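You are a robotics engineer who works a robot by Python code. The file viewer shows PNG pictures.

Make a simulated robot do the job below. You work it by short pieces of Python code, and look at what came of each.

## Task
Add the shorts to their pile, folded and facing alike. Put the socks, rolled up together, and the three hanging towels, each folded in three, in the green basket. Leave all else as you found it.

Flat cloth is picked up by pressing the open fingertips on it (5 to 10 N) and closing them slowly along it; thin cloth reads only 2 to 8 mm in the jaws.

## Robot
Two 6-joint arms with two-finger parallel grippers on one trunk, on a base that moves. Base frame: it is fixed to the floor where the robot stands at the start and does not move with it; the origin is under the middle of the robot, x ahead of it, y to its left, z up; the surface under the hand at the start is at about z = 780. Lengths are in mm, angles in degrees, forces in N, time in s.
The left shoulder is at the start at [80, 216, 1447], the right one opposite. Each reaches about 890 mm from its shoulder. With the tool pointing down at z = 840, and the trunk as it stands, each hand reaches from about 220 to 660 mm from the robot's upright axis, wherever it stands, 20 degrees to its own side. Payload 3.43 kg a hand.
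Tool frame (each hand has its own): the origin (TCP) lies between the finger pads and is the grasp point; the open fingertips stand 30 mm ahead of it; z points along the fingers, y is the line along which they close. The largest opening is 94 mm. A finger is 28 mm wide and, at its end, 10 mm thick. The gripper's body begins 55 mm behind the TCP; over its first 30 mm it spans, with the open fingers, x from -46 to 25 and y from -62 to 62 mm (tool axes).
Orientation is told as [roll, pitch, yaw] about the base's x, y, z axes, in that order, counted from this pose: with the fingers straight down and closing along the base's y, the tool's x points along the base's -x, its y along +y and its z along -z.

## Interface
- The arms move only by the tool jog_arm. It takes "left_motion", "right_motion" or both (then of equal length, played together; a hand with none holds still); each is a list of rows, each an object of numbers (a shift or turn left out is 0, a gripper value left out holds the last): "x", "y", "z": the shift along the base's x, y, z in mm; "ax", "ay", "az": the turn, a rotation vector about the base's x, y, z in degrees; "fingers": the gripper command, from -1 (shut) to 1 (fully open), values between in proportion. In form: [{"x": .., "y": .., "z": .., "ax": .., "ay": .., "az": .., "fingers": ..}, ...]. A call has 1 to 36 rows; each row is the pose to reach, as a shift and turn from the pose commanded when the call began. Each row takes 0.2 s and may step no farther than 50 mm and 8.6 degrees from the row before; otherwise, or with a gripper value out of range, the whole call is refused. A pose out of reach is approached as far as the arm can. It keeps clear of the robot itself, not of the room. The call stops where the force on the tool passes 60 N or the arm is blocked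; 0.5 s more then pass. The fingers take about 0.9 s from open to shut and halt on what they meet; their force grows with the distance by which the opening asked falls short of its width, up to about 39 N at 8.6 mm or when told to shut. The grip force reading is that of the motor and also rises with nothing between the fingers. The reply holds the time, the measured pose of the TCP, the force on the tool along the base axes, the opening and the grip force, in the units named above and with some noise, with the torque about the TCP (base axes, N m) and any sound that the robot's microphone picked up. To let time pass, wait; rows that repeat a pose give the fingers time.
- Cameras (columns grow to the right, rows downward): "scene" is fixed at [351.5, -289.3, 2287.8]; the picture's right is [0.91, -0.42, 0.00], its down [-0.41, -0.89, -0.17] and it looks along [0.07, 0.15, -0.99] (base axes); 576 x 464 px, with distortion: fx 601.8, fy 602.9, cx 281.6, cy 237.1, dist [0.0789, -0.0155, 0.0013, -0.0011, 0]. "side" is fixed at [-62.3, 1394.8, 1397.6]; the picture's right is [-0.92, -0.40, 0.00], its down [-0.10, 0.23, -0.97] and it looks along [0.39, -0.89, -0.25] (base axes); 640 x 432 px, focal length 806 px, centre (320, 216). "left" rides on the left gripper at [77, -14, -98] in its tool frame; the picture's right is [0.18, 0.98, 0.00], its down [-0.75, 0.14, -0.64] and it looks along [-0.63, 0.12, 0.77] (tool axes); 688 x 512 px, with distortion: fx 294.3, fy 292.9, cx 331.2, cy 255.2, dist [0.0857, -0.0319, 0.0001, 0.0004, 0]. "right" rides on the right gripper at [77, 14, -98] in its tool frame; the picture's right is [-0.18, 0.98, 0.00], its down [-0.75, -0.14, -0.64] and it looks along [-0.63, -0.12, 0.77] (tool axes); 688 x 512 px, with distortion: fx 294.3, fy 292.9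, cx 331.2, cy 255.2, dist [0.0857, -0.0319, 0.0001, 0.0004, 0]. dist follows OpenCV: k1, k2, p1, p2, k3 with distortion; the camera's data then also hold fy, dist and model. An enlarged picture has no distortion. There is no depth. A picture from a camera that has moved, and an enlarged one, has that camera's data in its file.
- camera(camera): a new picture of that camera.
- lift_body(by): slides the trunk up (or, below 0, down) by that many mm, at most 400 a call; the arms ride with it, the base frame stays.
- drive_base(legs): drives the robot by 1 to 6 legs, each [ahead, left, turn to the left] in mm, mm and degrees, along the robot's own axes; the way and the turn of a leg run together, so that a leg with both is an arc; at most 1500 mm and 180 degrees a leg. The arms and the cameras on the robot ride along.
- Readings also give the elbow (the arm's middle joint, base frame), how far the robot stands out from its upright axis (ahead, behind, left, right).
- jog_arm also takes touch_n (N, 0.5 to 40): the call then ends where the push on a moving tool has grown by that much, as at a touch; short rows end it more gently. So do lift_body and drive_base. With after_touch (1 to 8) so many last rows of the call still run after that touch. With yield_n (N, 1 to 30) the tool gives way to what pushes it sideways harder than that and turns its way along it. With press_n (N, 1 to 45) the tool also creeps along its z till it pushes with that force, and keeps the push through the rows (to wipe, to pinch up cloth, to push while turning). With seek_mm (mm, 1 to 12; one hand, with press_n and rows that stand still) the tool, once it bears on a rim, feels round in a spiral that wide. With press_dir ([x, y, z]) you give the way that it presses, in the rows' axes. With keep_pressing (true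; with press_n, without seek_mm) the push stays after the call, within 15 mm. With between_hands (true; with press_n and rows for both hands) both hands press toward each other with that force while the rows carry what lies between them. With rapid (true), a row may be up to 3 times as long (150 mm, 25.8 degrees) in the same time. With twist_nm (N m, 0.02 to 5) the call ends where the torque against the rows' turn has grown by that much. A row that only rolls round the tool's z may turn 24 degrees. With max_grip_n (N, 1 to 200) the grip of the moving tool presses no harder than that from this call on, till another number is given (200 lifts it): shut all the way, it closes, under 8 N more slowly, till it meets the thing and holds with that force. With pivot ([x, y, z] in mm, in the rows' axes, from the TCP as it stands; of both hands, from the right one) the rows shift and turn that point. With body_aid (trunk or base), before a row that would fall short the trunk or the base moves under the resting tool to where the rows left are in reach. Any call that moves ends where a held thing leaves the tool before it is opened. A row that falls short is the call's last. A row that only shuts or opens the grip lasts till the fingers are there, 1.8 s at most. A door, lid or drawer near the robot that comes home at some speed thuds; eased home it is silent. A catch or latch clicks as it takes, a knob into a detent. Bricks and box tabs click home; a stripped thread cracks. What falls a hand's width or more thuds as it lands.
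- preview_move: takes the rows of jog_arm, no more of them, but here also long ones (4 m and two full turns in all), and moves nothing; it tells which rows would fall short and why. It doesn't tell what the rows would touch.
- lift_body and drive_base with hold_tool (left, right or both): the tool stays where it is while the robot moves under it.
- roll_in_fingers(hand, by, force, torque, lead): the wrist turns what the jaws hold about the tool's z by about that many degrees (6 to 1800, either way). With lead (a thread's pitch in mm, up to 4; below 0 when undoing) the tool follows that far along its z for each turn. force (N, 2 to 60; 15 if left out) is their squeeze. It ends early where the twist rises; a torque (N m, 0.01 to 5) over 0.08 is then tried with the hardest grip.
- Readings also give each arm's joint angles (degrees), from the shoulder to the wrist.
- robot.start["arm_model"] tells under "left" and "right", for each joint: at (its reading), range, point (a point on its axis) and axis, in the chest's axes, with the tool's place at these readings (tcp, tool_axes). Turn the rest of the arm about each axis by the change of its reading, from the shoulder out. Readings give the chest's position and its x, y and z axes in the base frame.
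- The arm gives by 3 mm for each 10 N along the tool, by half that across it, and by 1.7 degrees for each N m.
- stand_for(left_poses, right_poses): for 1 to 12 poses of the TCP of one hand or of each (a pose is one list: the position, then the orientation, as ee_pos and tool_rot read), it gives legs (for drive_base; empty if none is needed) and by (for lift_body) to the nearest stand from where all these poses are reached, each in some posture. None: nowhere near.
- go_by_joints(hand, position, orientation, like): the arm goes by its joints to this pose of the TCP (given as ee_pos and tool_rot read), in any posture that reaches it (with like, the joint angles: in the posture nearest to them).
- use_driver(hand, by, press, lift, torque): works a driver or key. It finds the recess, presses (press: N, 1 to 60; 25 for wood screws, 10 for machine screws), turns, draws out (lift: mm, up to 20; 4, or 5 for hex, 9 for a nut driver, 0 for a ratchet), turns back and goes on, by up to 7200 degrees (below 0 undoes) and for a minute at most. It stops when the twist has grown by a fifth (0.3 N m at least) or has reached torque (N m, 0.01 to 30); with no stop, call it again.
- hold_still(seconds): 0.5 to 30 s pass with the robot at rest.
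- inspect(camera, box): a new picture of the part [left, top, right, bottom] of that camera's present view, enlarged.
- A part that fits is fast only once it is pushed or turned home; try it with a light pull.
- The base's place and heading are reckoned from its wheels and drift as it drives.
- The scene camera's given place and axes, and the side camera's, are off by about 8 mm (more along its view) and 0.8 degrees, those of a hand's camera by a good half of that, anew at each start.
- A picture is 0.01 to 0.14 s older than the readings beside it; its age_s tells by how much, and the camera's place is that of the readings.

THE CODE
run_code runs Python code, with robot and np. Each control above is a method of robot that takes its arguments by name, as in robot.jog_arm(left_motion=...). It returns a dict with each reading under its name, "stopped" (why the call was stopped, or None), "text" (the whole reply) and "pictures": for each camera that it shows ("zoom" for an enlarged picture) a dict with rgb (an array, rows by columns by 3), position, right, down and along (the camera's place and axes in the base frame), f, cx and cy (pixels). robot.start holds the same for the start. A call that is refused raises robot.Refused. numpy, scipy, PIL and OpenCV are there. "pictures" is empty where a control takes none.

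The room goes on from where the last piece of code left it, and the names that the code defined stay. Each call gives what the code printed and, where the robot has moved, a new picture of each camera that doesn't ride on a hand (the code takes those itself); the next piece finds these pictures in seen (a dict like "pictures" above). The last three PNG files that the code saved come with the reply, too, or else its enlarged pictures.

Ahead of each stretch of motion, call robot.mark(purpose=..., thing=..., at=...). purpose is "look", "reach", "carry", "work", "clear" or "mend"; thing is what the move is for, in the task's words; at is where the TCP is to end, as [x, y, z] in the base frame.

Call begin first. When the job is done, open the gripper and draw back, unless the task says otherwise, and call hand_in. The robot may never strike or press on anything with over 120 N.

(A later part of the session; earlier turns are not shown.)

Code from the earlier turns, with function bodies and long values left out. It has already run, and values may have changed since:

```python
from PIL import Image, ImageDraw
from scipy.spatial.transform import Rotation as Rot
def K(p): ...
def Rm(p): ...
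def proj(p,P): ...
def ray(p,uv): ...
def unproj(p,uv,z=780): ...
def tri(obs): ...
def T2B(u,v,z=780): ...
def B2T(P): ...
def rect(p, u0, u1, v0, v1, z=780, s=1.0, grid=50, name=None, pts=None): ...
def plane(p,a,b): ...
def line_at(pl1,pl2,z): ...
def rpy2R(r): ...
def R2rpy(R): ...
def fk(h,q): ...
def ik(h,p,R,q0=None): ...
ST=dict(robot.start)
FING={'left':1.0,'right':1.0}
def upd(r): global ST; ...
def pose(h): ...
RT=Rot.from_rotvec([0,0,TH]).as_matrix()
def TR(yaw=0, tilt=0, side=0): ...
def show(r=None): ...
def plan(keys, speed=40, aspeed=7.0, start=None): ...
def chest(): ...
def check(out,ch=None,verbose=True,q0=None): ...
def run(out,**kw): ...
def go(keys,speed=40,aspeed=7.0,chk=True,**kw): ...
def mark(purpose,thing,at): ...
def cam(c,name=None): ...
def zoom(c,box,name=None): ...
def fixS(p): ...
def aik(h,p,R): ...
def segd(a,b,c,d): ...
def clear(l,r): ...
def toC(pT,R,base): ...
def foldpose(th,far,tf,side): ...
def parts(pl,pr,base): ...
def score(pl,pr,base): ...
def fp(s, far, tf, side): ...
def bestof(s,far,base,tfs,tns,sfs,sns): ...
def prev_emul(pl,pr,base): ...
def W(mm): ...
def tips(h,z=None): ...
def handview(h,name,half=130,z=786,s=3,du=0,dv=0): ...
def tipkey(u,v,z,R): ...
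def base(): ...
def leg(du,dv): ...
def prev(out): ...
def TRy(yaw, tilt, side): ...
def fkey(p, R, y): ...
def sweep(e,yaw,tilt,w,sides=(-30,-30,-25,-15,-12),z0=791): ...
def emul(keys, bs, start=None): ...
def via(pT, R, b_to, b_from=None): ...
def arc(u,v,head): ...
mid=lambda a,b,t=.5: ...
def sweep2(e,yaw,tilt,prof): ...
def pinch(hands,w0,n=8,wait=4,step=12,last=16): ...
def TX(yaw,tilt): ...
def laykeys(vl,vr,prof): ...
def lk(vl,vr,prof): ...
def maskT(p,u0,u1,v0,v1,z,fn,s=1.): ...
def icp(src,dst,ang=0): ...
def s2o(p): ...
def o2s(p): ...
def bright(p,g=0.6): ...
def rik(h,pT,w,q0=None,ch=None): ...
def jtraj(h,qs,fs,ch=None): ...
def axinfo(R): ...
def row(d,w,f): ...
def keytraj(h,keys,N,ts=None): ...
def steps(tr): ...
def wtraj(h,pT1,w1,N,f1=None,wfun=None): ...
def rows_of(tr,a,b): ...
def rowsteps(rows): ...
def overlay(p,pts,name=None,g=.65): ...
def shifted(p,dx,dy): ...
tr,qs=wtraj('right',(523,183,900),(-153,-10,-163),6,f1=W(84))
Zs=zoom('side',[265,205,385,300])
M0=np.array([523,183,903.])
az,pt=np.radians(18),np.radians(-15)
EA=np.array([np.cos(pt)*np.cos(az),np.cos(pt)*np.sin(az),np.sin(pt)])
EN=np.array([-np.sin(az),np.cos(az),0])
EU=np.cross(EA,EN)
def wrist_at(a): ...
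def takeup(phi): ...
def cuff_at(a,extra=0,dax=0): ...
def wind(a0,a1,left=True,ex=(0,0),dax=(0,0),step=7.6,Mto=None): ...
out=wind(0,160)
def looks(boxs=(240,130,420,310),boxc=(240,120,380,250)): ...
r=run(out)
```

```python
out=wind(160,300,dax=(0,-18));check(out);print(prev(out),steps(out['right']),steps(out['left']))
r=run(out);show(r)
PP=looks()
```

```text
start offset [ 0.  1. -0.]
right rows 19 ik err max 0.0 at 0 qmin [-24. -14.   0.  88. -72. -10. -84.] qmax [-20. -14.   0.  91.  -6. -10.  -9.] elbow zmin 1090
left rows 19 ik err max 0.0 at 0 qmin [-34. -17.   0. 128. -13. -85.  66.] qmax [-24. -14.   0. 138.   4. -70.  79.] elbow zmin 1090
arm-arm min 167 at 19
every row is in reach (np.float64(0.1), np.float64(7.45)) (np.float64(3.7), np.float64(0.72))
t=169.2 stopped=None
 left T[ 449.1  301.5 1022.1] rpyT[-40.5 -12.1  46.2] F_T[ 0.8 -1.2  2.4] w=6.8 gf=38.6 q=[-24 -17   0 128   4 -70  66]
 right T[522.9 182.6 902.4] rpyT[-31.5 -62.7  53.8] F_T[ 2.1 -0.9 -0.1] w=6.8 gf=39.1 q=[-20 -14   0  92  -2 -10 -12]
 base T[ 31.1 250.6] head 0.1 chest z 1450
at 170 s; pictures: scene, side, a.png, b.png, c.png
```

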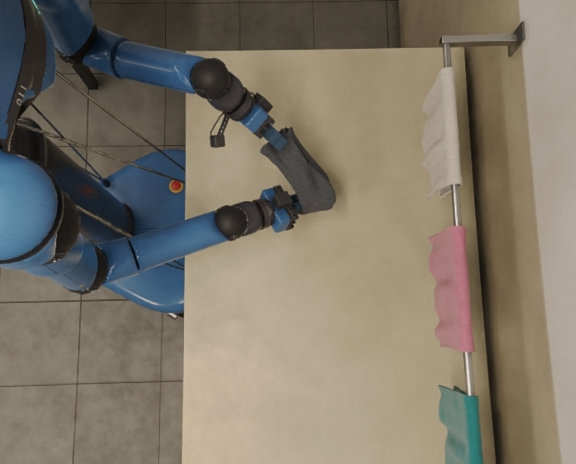

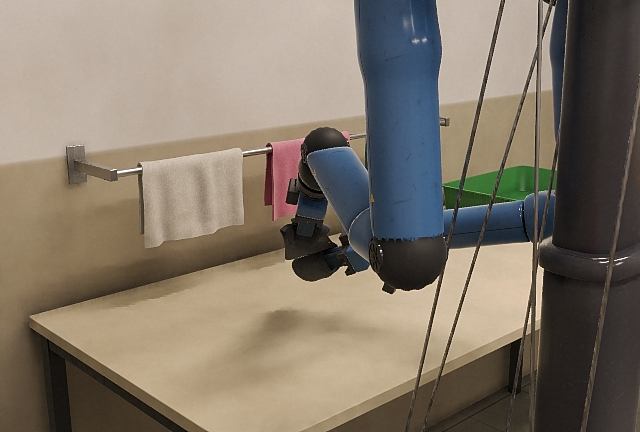

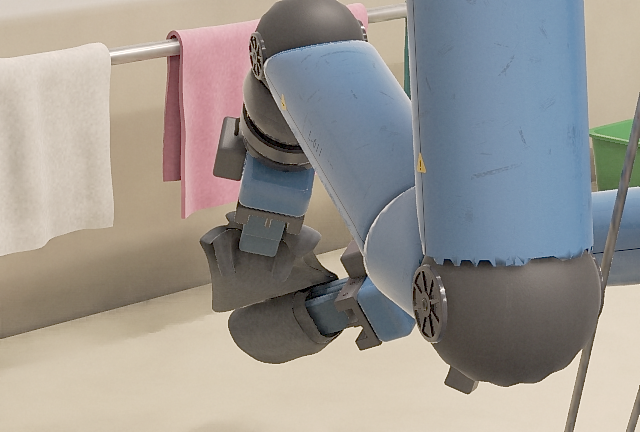

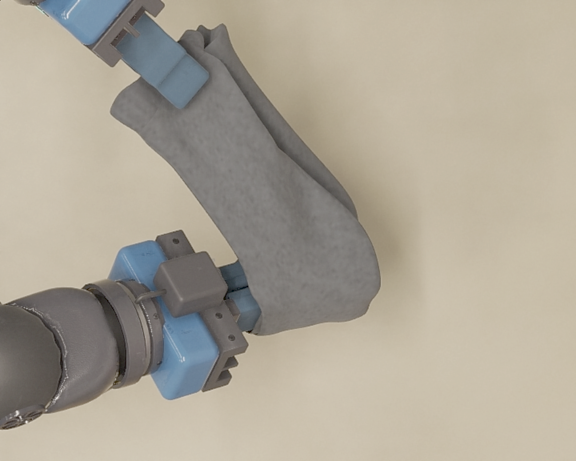

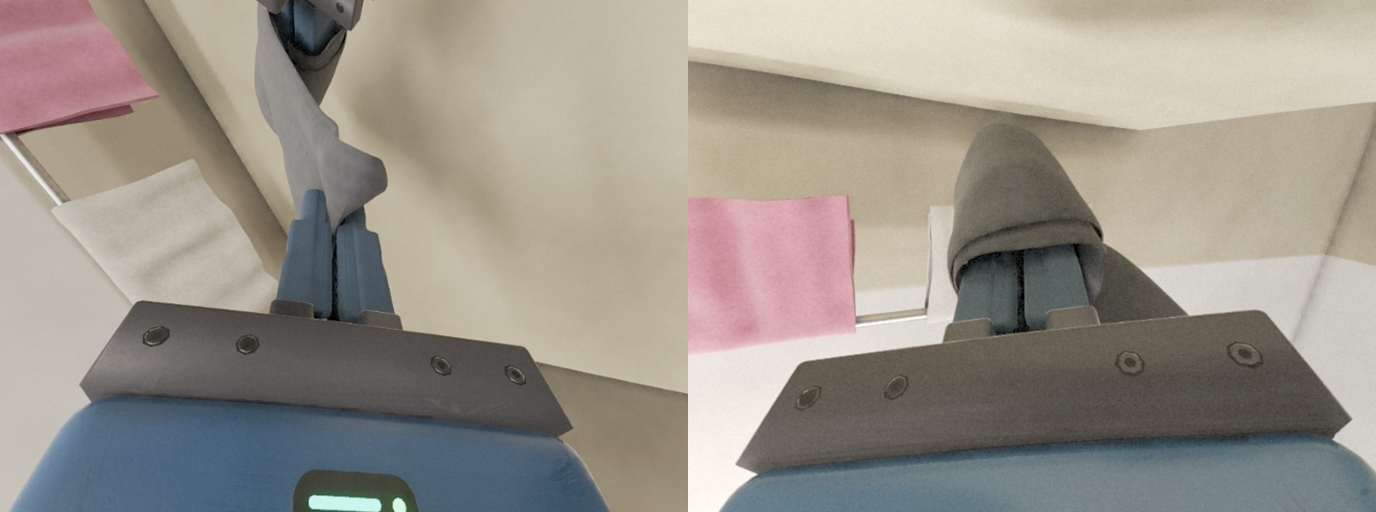

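```python
out=wind(300,425,dax=(-18,10),ex=(0,-2));check(out);print(prev(out),steps(out['right']),steps(out['left']))
r=run(out);show(r)
PP=looks((240,180,400,310),(260,130,370,235))
```

```text
start offset [-0.  0.  0.]
right rows 17 ik err max 0.0 at 1 qmin [-20. -14.   0.  90.  -2. -10. -12.] qmax [-16. -14.   0.  92.  54. -10.  56.] elbow zmin 1090
left rows 17 ik err max 0.0 at 0 qmin [-24. -17.   0. 103.   4. -70.  37.] qmax [-15.  -3.   0. 128.  27. -62.  66.] elbow zmin 1086
arm-arm min 107 at 17
every row is in reach (np.float64(0.1), np.float64(7.43)) (np.float64(7.5), np.float64(1.09))
t=175.6 stopped=None
 left T[533.9 269.4 964.3] rpyT[-45.4 -10.7  30.6] F_T[-0.   0.8  1.7] w=6.8 gf=39.5 q=[-15  -3   0 103  27 -62  37]
 right T[523.4 183.2 902.8] rpyT[ 67.9  21.  -73.8] F_T[ 3.1 -1.5 -0.3] w=6.8 gf=39.0 q=[-16 -14   0  90  52 -10  58]
 base T[ 31.2 250.5] head 0.1 chest z 1450
at 176 s; pictures: scene, side, a.png, b.png, c.png
```

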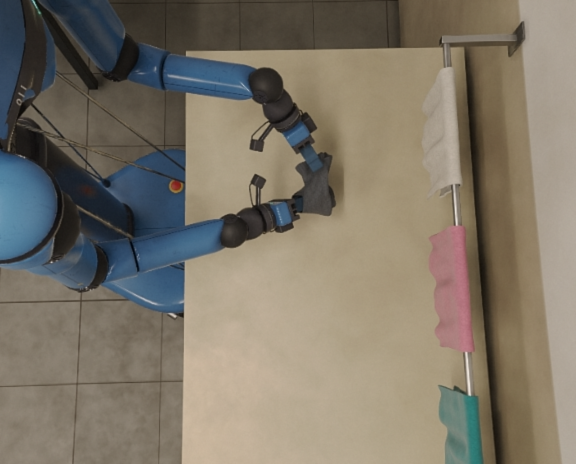

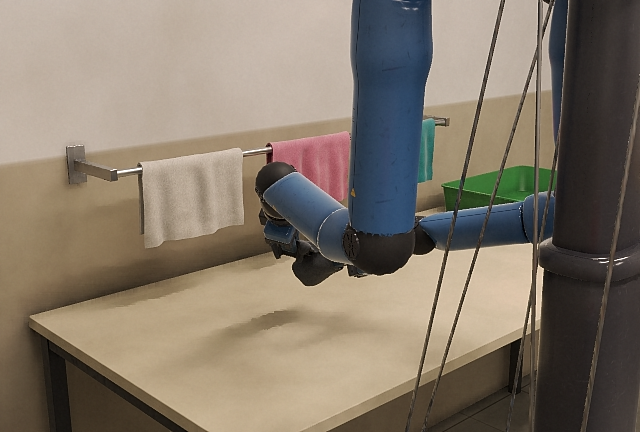

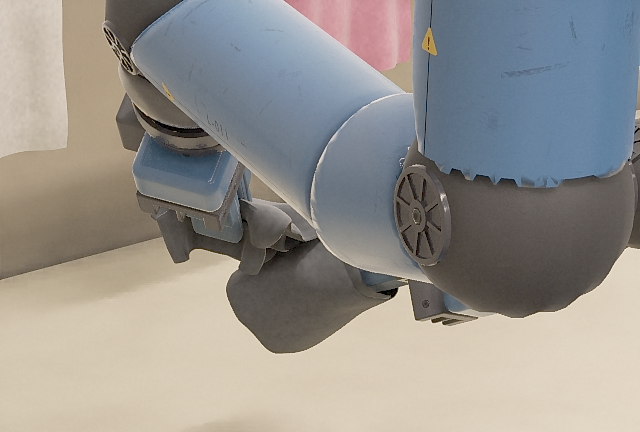

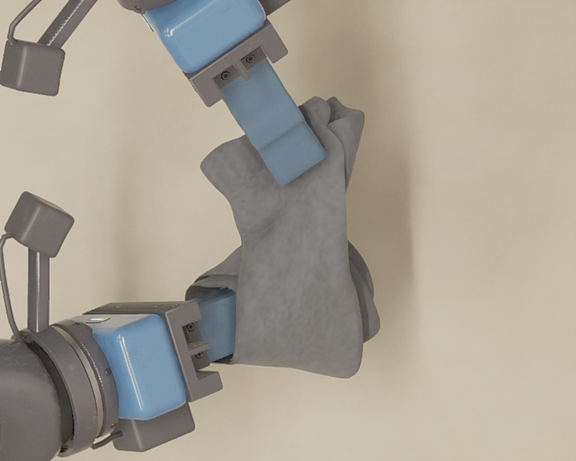

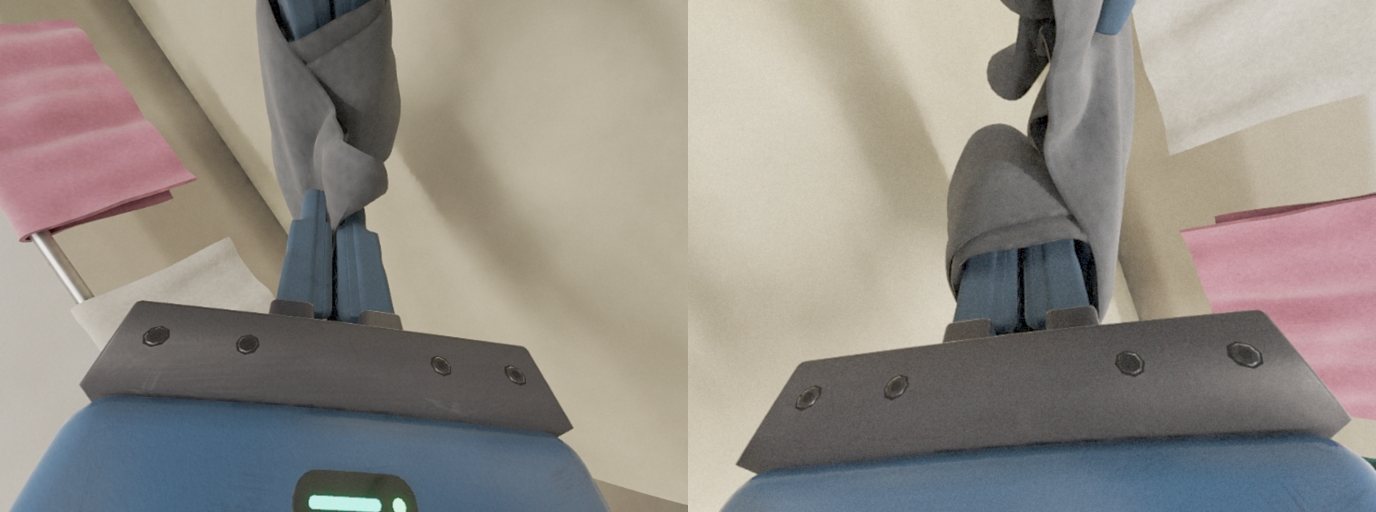

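```python
def handpts(h,p,R):
    s=-14 if h=='left' else 14
    pts=[(77+a,s+b,-98+c) for a in(-5,25) for b in(-15,15) for c in(-25,8)]+[(55,s*.7,-135),(40,s*.5,-150)]
    pts+=[(x,y,z) for x in(-46,-10,25) for y in(-62,-20,20,62) for z in(-55,-85,-115)]
    return p+np.array(pts)@R.T
def hh(out):
    ds=[]
    N=len(next(iter(out.values()))[0])
    for i in range(N):
        P={h:handpts(h,*((out[h][0][i],out[h][1][i].as_matrix()) if h in out else pose(h))) for h in('left','right')}
        ds.append(np.linalg.norm(P['left'][:,None]-P['right'][None],axis=2).min())
    return np.round(ds)
out=wind(425,490,dax=(10,16),ex=(-2,-6));print(hh(out));check(out);print(prev(out))
```

```text
start offset [-0. -0.  0.]
[35. 36. 39. 37. 40. 45. 53. 62. 68. 61.]
right rows 9 ik err max 0.0 at 9 qmin [-16. -14.   0.  87.  52. -10.  58.] qmax [-15. -14.   0.  90.  86. -10.  90.] elbow zmin 1090
left rows 9 ik err max 0.0 at 8 qmin [-18.  -3.   0.  97.  27. -62.  34.] qmax [-15.   0.   0. 103.  29. -59.  37.] elbow zmin 1087
arm-arm min 82 at 9
every row is in reach
at 178 s; pictures: scene, side
```

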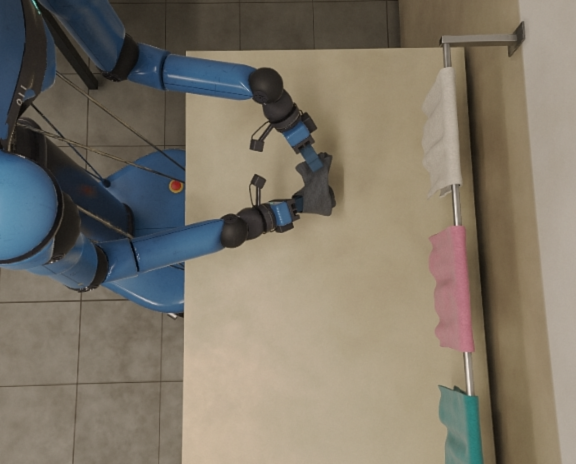

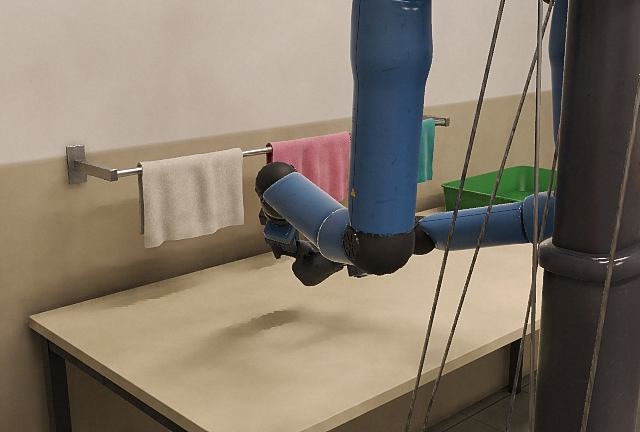

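```python
r=run(out);show(r)
PP=looks((240,200,380,310),(270,140,360,230))
```

```text
t=182.5 stopped=None
 left T[546.8 243.5 952.9] rpyT[-46.  -10.4  28.9] F_T[ 0.5 -0.1  1.6] w=6.8 gf=39.2 q=[-18   0   0  97  28 -59  36]
 right T[524.  183.5 902.6] rpyT[   4.1   72.9 -150.3] F_T[ 3.2 -1.1 -0.8] w=6.8 gf=38.5 q=[-15 -14   0  87  87 -10  89]
 base T[ 31.2 250.5] head 0.1 chest z 1450
at 183 s; pictures: scene, side, a.png, b.png, c.png
```

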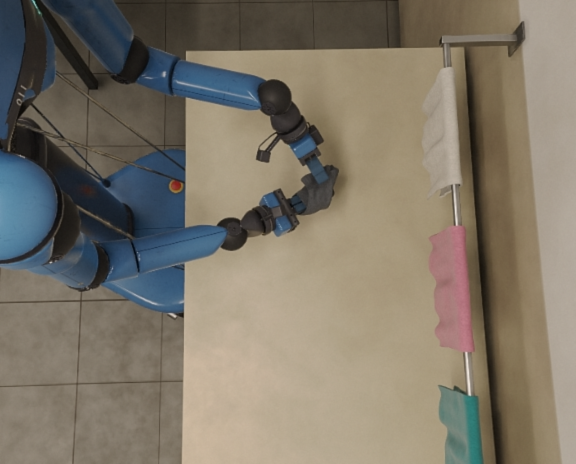

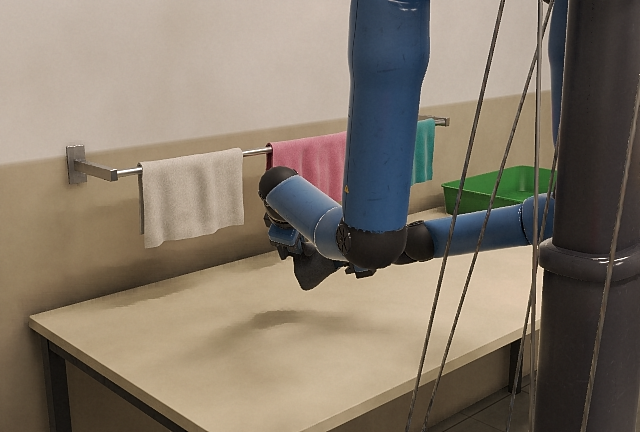

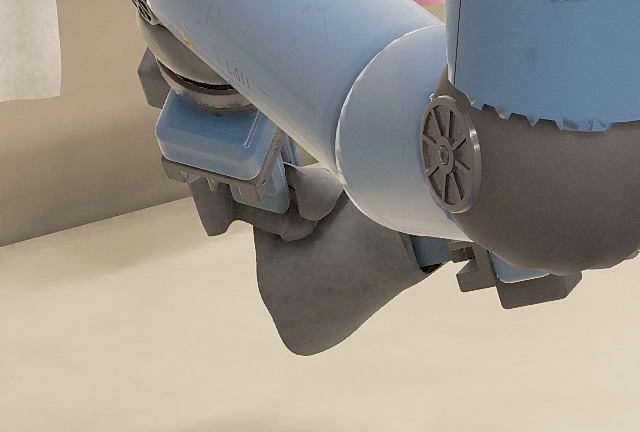

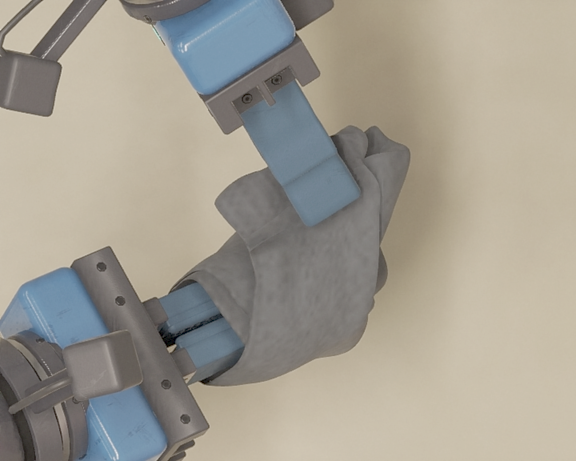

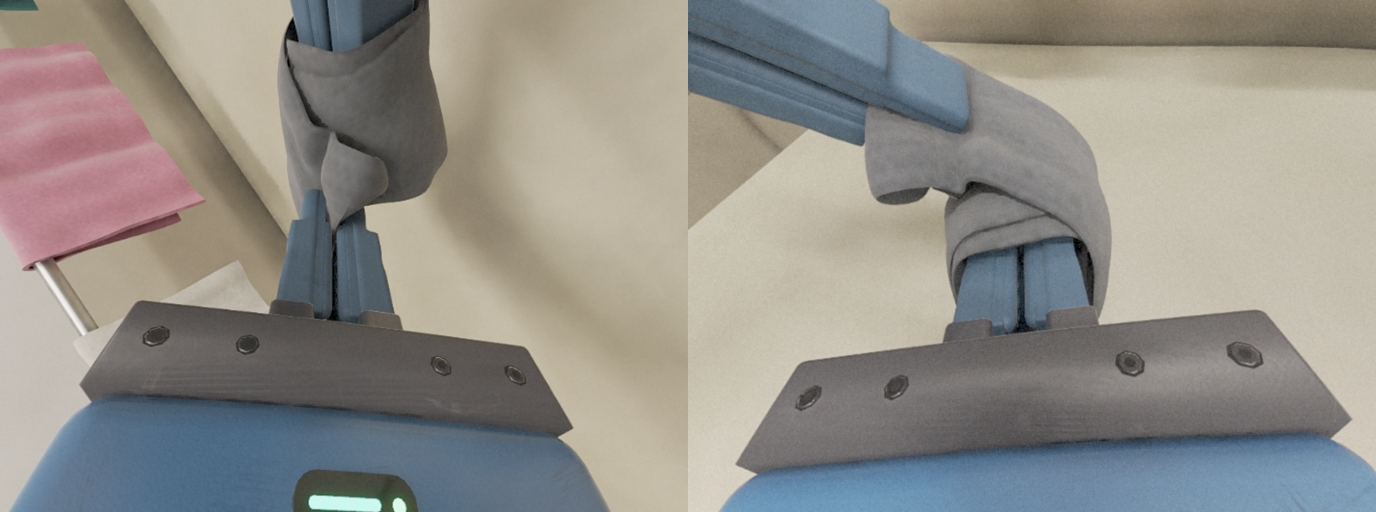

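```python
pR,RR=pose('right');axR=(RT.T@RR)[:,2];print(axinfo(RR))
pl,Rl_=pose('left');zl=(RT.T@Rl_)[:,2];plT=B2T(pl)
G=B2T(pR)+50*axR;print(G)
Rg=TRy(24,0,-12);zg=(RT.T@Rg)[:,2]
keys={'left':[(tuple(plT+[0,4,-6]),Rl_,W(30),3),(tuple(plT-42*zl+[0,0,-4]),Rl_,W(45),3),(tuple(G-95*zg),Rg,1,5)]}
out=plan(keys,speed=20,aspeed=6);print(hh(out),prev(out))
mark('reach','socks',G-95*zg)
r=run(out);show(r)
PP=looks((240,200,380,310),(270,140,360,230))
```

```text
az 25 pitch -17 y[ 0.43 -0.9   0.02] x[0.26 0.15 0.96]
[567.1910082  204.00862659 887.93560939]
[61. 58. 58. 59. 69. 85. 90. 87. 82. 77. 70. 58. 49.] every row is in reach
t=186.3 stopped=None
 left T[558.7 222.4 981.5] rpyT[-11.7   0.1  24. ] F_T[ 0.2 -0.5  0.8] w=93.9 gf=0.0 q=[-26  21   0  86   8 -98  52]
 right T[523.8 183.4 903.4] rpyT[   4.3   72.9 -150. ] F_T[ 3.  -1.1 -0.8] w=6.8 gf=38.7 q=[-15 -14   0  87  86 -10  89]
 base T[ 31.2 250.5] head 0.1 chest z 1450
at 186 s; pictures: scene, side, a.png, b.png, c.png
```

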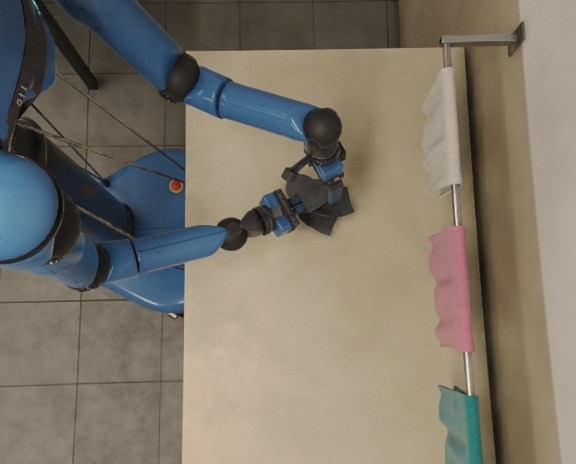

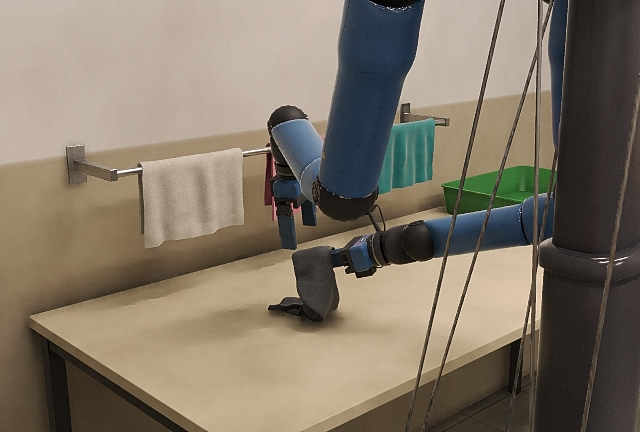

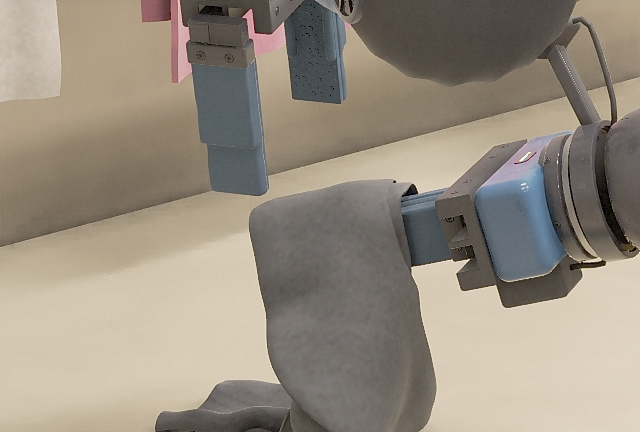

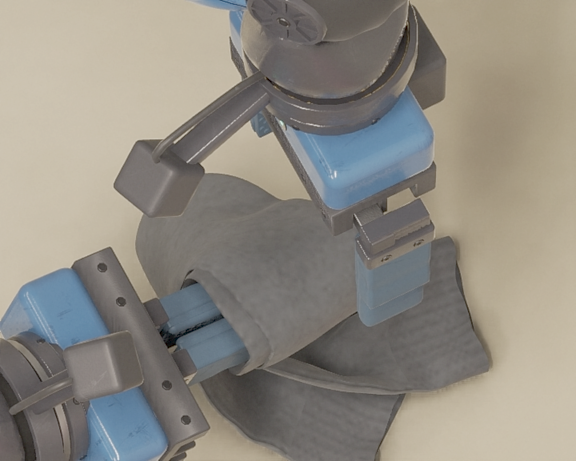

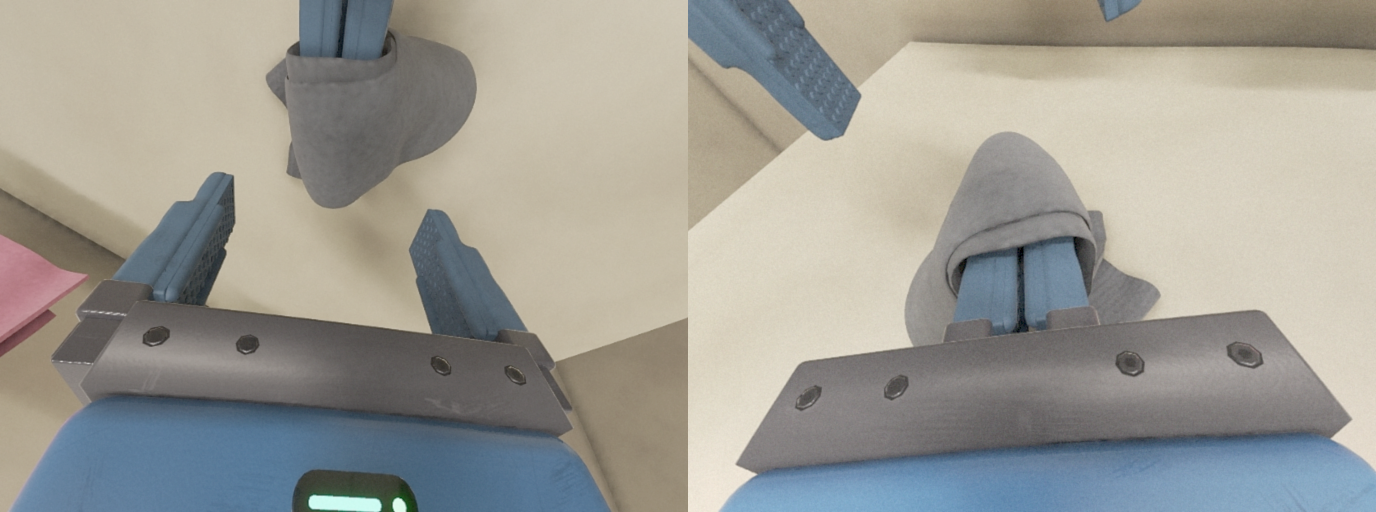

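```python
def RZX(az,pitch,roll=0):
    # tool z by azimuth/pitch (table frame); tool x up, then rolled about z
    a,p=np.radians([az,pitch]);z=np.array([np.cos(p)*np.cos(a),np.cos(p)*np.sin(a),np.sin(p)]);x=np.array([0,0,1.])-z[2]*z;x/=np.linalg.norm(x)
    return RT@np.c_[x,np.cross(z,x),z]@Rot.from_rotvec([0,0,np.radians(roll)]).as_matrix()
keys={'left':[((560,380,1000),TR(-10,8),W(70)),((575,520,1000),TR(-60,8),W(50)),((575,540,990),TR(-85,8),W(50))],
      'right':[((535,190,925),RZX(35,-17),-1),((575,230,1020),RZX(62,-20),-1),((600,290,1085),RZX(88,-22),-1)]}
out=plan(keys,speed=30,aspeed=6);check(out);print(hh(out),prev(out))
```

```text
left rows 19 ik err max 0.0 at 1 qmin [ -26.   14.    0.   86.   -1. -106.  -94.] qmax [  9.  21.   0. 100.   8. -98.  51.] elbow zmin 1107
right rows 19 ik err max 0.0 at 15 qmin [-15. -14.   0.  81.  64. -86.  89.] qmax [ -3.  21.   0.  94.  86. -10. 108.] elbow zmin 1086
arm-arm min 94 at 0
[ 49.  66.  93. 107. 124. 139. 147. 160. 177. 191. 199. 206. 214. 221.
 228. 234. 239. 241. 242. 243.] every row is in reach
at 186 s; pictures: scene, side
```

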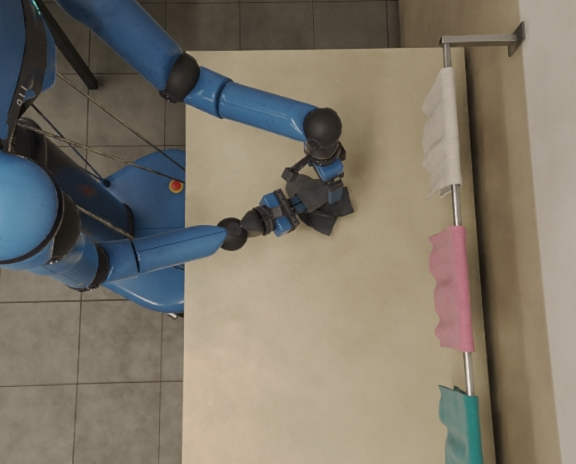

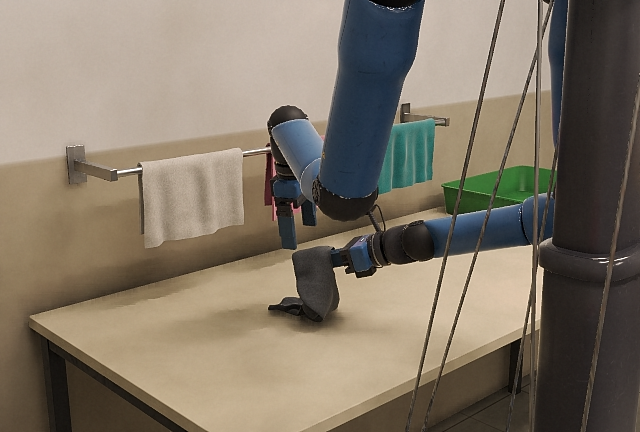

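```python
keys['right']=[((535,190,925),RZX(35,-15),-1),((575,230,1020),RZX(62,-12),-1),((600,290,1085),RZX(88,-10),-1)]
out=plan(keys,speed=30,aspeed=6);print(prev(out))
mark('mend','socks',(600,290,1085))
r=run(out);show(r)
PP=looks((170,120,420,340),(260,90,400,230))
```

```text
every row is in reach
t=190.7 stopped=None
 left T[574.8 540.  989.3] rpyT[  8.   -0.7 -85.2] F_T[-2.2 -0.3  0.1] w=49.8 gf=0.1 q=[   9   15    0   96    1 -104  -94]
 right T[ 600.   289.8 1085.3] rpyT[ -1.6  79.7 -93.6] F_T[ 2.3 -0.4 -2.5] w=6.8 gf=39.4 q=[ -6  21   0  75  79 -83  98]
 base T[ 31.1 250.6] head 0.1 chest z 1450
at 191 s; pictures: scene, side, a.png, b.png, c.png
```

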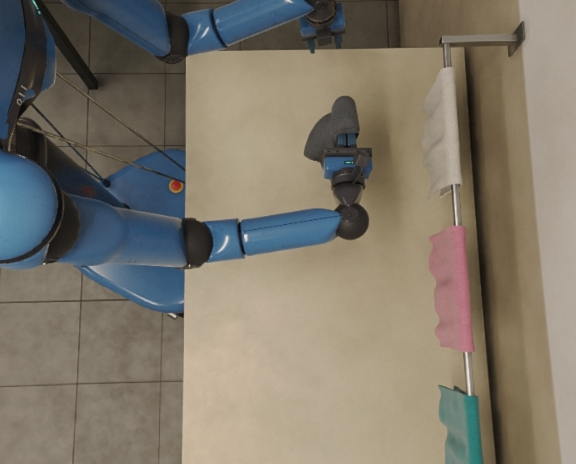

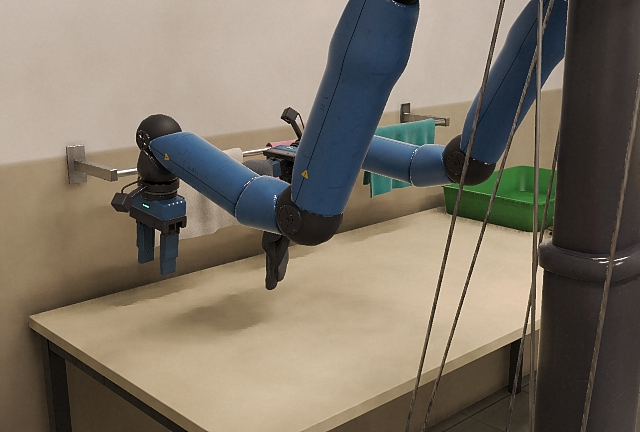

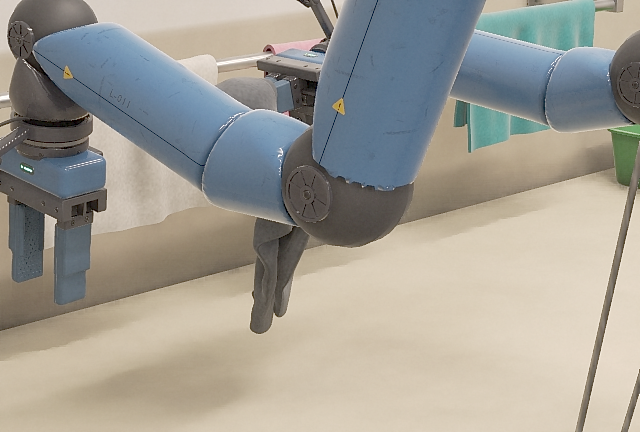

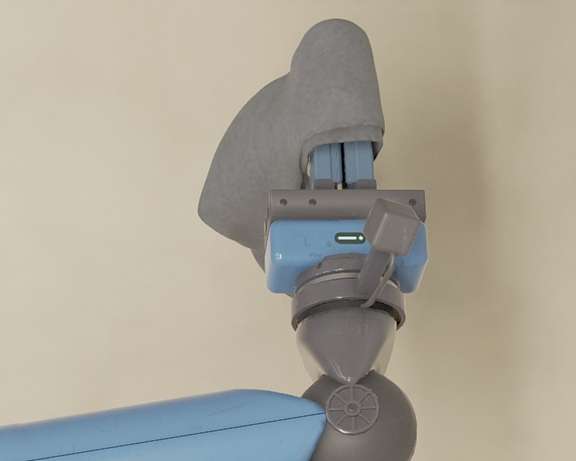

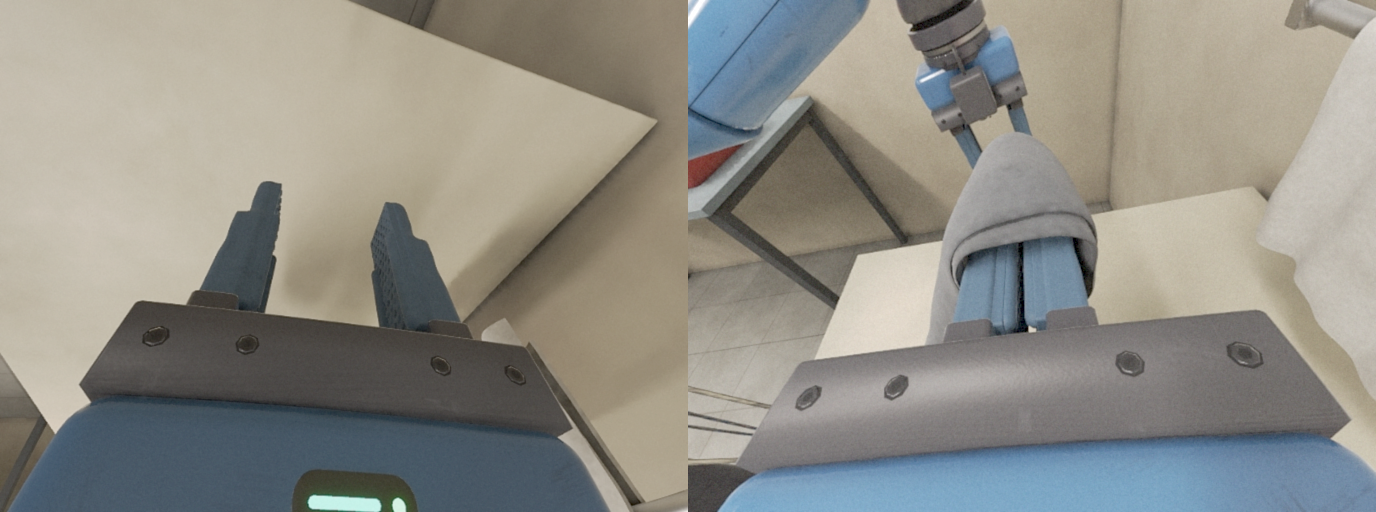

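```python
keys={'right':[((592,285,1035),RZX(72,-10),-1),((490,290,945),RZX(72,-11),-1),((372,300,834),RZX(84,-13),-1)]}
out=plan(keys,speed=22,aspeed=5);check(out);print(hh(out),prev(out))
mark('mend','socks',(372,300,834))
r=run(out);show(r)
PP=looks((190,260,400,400),(220,100,380,230))
```

```text
right rows 17 ik err max 0.0 at 13 qmin [-15.  -6.   0.  62.  78. -83.  59.] qmax [ -6.  21.   0.  81.  90. -60.  98.] elbow zmin 1086
[250. 244. 239. 234. 233. 233. 234. 236. 241. 247. 255. 262. 270. 274.
 277. 281. 287. 293.] every row is in reach
t=196.7 stopped=None
 left T[575.3 540.1 989.6] rpyT[  8.   -0.7 -85.1] F_T[-1.9 -0.9 -0.1] w=49.8 gf=0.1 q=[   9   15    0   96    1 -104  -94]
 right T[371.7 299.9 833.3] rpyT[  0.7  77.2 -95.7] F_T[ 1.9 -1.7 -0.2] w=6.8 gf=39.4 q=[-15  -6   0  62  91 -65  58]
 base T[ 31.1 250.6] head 0.1 chest z 1450
at 197 s; pictures: scene, side, a.png, b.png, c.png
```

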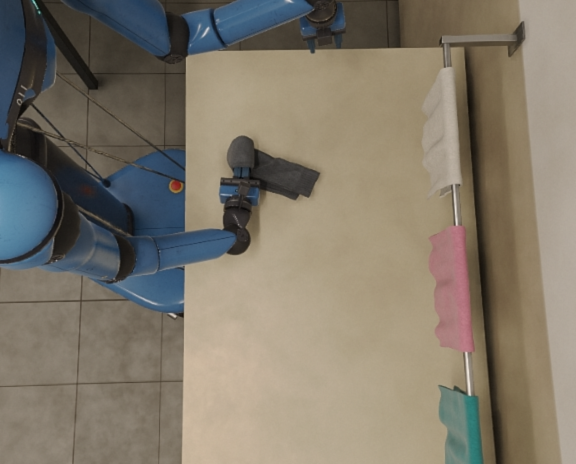

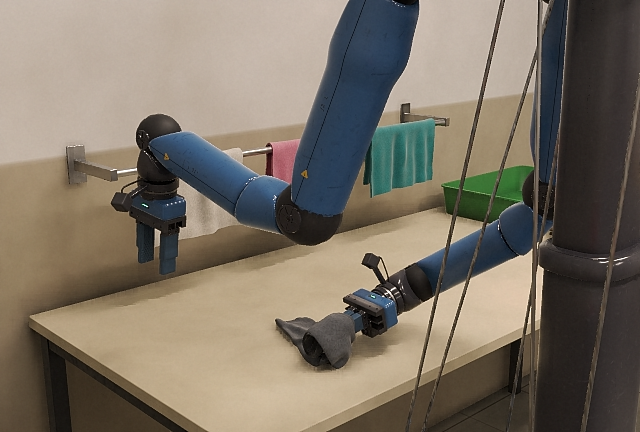

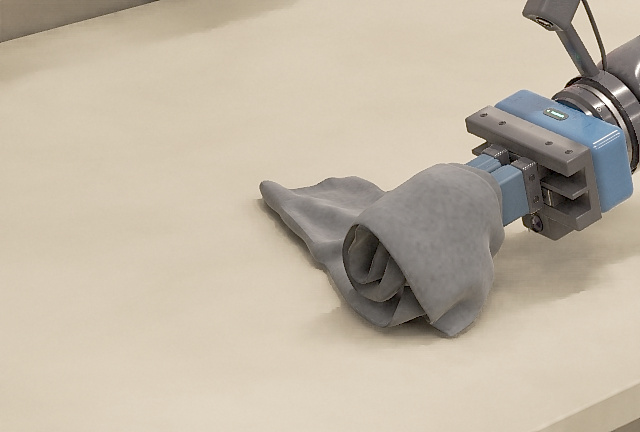

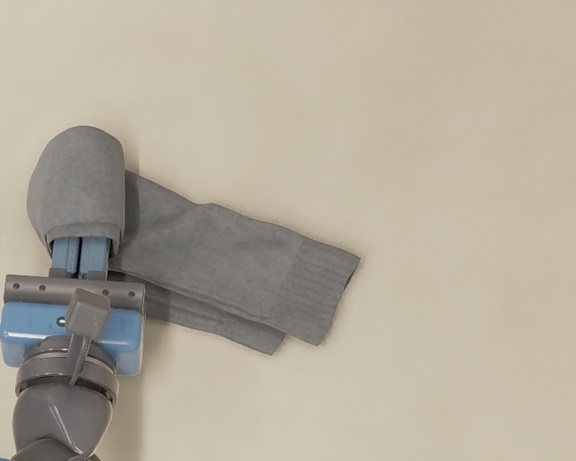

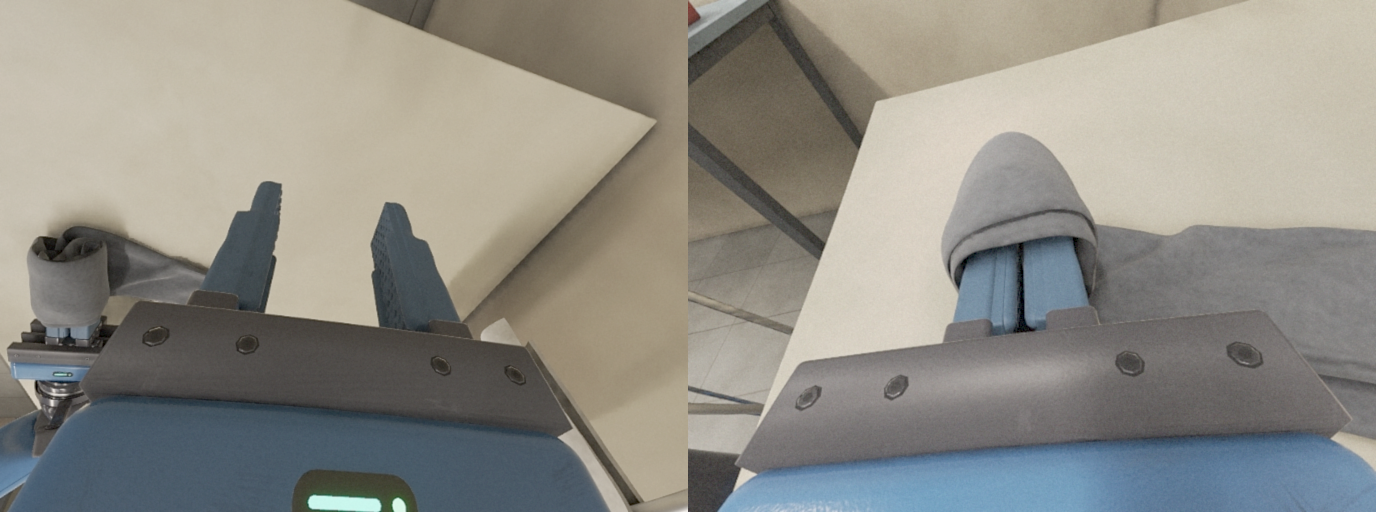

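```python
Zc=fixS(PP[1]);Zc['rgb']=bright(Zc,.6)
rect(Zc,320,620,200,440,z=786,s=3,grid=20,name='a.png')
pR,RR=pose('right')
overlay(fixS(PP[1]),pR+np.array([[25,62,-55],[25,-62,-55],[14,0,-40],[77,14,-98]])@RR.T,'b.png')
Rr_=dict(PP[3]);Rr_['rgb']=bright(Rr_,.6);rect(Rr_,320,620,200,440,z=786,s=3,grid=20,name='c.png')
```

```text
at 197 s; pictures: a.png, b.png, c.png
```

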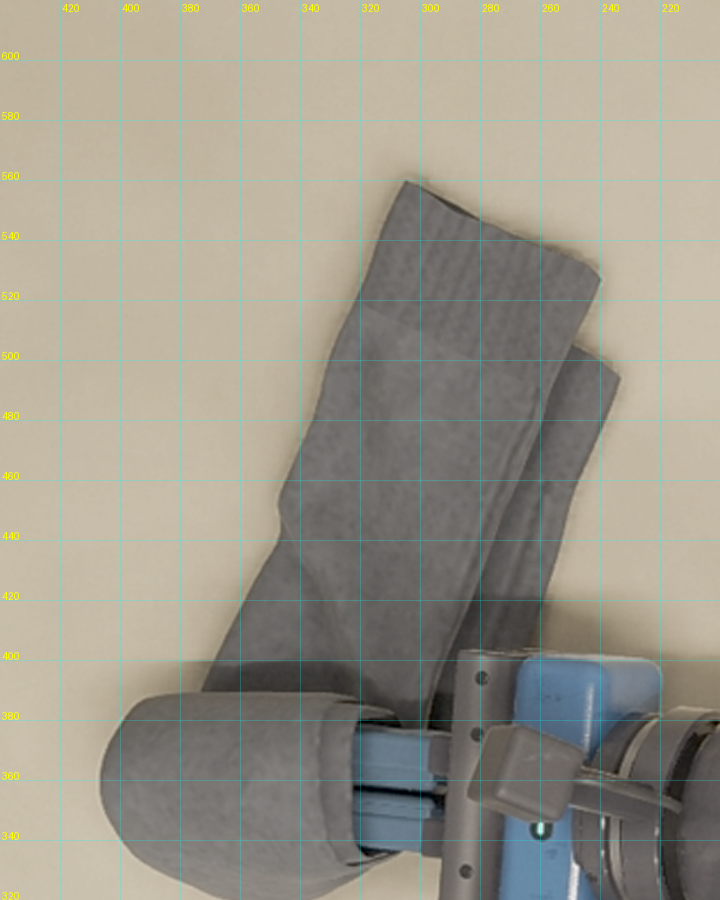

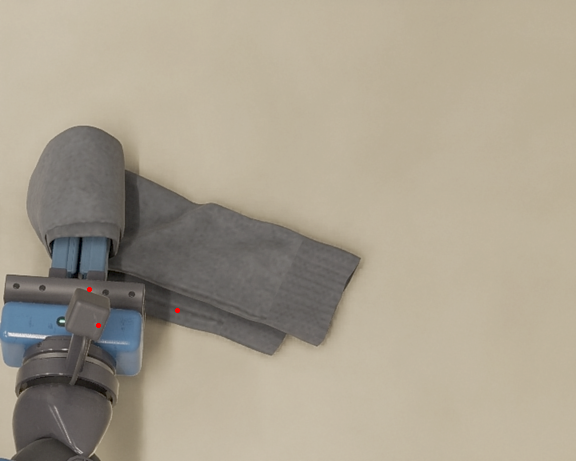

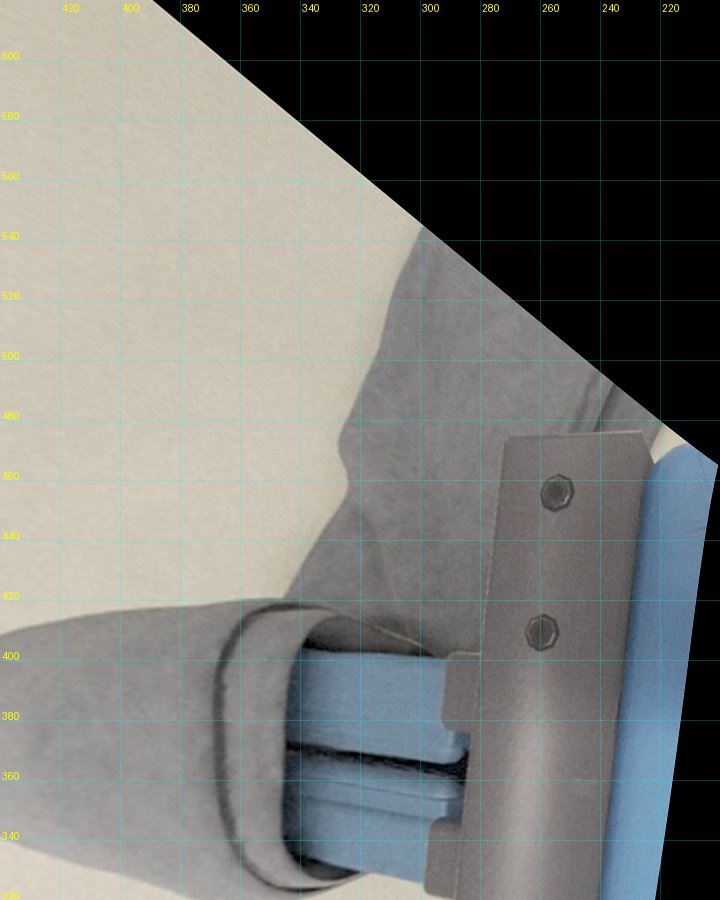

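```python
dl=np.array([np.cos(np.radians(-20)),np.sin(np.radians(-20)),0])
Rp=TRy(-110,0,-2.6);print(np.round((RT.T@Rp),2))
keys={'left':[((540,330,930),TRy(-105,0,0),W(62)),((518,259,865),Rp,W(62)),((517,259,824),Rp,W(62),3)]}
out=plan(keys,speed=35);check(out);print(hh(out),prev(out))
mark('mend','socks',(517,259,824))
r=run(out);show(r)
La=cam('left');La['rgb']=bright(La);rect(La,420,620,170,370,z=786,s=3,grid=20,name='a.png',pts=B2T(tips('left'))[:,:2])
Image.fromarray(bright(zoom('side',[230,250,400,390]),.55)).save('b.png')
```

```text
[[ 0.34  0.94 -0.04]
 [ 0.94 -0.34  0.02]
 [ 0.   -0.05 -1.  ]]
left rows 13 ik err max 0.0 at 1 qmin [ -27.   14.    0.   59.   -0. -105.  -94.] qmax [  9.  20.   0.  97.   1. -82. -83.] elbow zmin 1108
[295. 264. 235. 206. 178. 151. 126. 102.  74.  59.  52.  40.  30.  23.] every row is in reach
t=199.8 stopped=None
 left T[516.6 258.2 824.2] rpyT[-2.700e+00  1.000e-01 -1.101e+02] F_T[-1.  -0.1 -0.4] w=61.6 gf=0.1 q=[-28  20   0  59   0 -82 -83]
 right T[372.2 299.6 833.5] rpyT[  0.7  77.2 -95.7] F_T[ 2.4 -1.8 -1.3] w=6.8 gf=38.8 q=[-15  -6   0  62  91 -65  58]
 base T[ 31.2 250.5] head 0.1 chest z 1450
at 200 s; pictures: scene, side, a.png, b.png
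```

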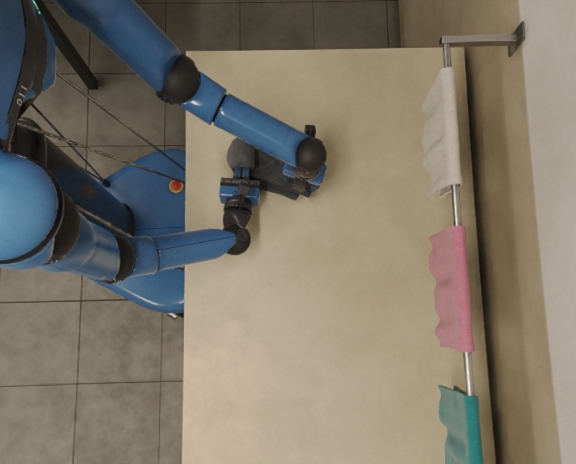

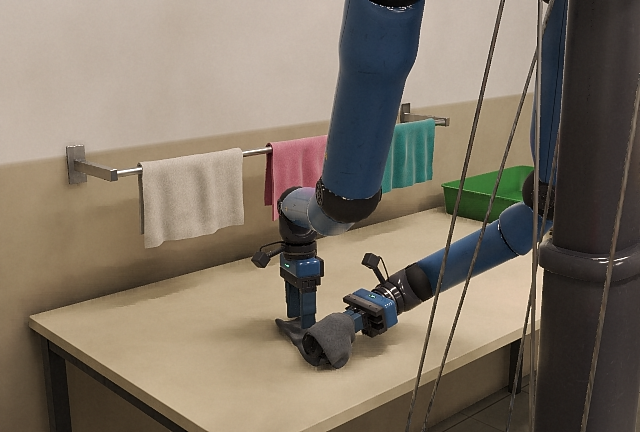

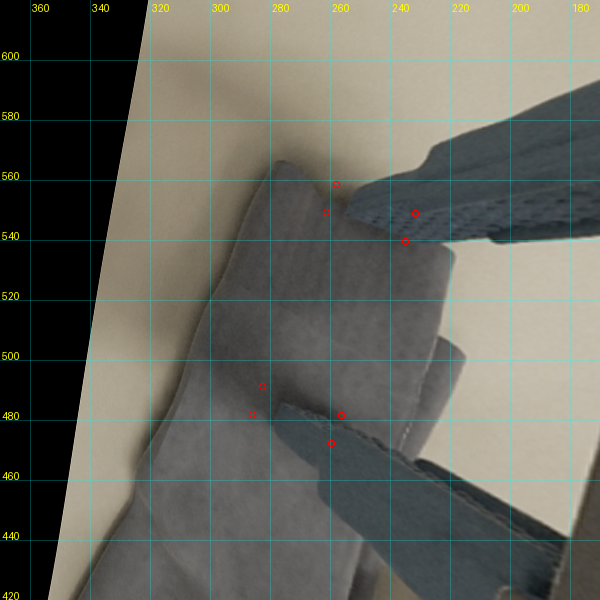

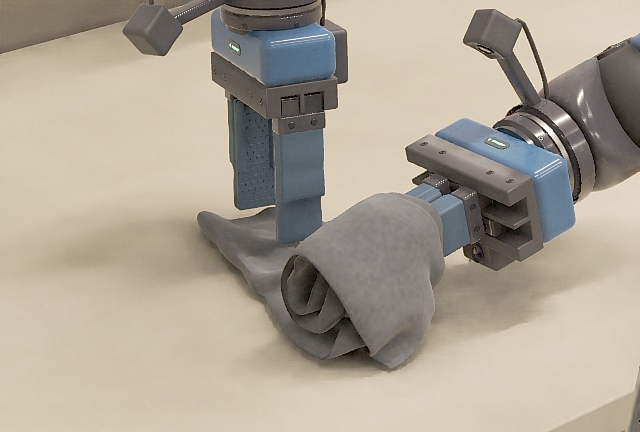

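```python
Rb=pose('left')[1];ax=Rb@np.array([-1.,0,0]);ax[2]=0;ax/=np.linalg.norm(ax)
d=T2B(-5*dl[0],-5*dl[1],0)
rows=[row(d+[0,0,-2],-0.2*ax,W(55)),row(d+[0,0,-4],-0.3*ax,W(55))]+[row(d+[0,0,-5],-0.3*ax,W(55))]*5
for w,t in((45,0.6),(36,1.2),(27,2.0),(18,3.0)):
    rows+=[row(d+[0,0,-5],-t*ax,W(w))]*2
rows+=[row(d+[0,0,-5],-3.0*ax,-1)]*3
print(np.round(RT.T@Rot.from_rotvec(np.radians(-3*ax)).as_matrix()@Rb,2))
mark('mend','socks',(512,260,813))
r=upd(robot.jog_arm(left_motion=rows,press_n=8));FING['left']=-1;show(r)
Image.fromarray(bright(zoom('side',[230,250,400,390]),.55)).save('b.png')
Image.fromarray(np.hstack([bright(cam('left')),bright(cam('right'))])).save('a.png')
```

```text
[[ 0.34  0.93 -0.09]
 [ 0.94 -0.34  0.04]
 [ 0.   -0.1  -1.  ]]
t=208.4 stopped=None
 left T[512.4 260.1 813.3] rpyT[  -5.8   -0.3 -110.1] F_T[-0.6  1.1  8.3] w=6.8 gf=20.0 q=[-27  22   0  54   1 -82 -83]
 right T[371.7 299.6 833.7] rpyT[  1.   77.2 -95.3] F_T[ 3.3 -0.6 -0.9] w=6.8 gf=39.3 q=[-15  -6   0  62  91 -65  58]
 base T[ 31.1 250.6] head 0.1 chest z 1450
at 209 s; pictures: scene, side, b.png, a.png
```

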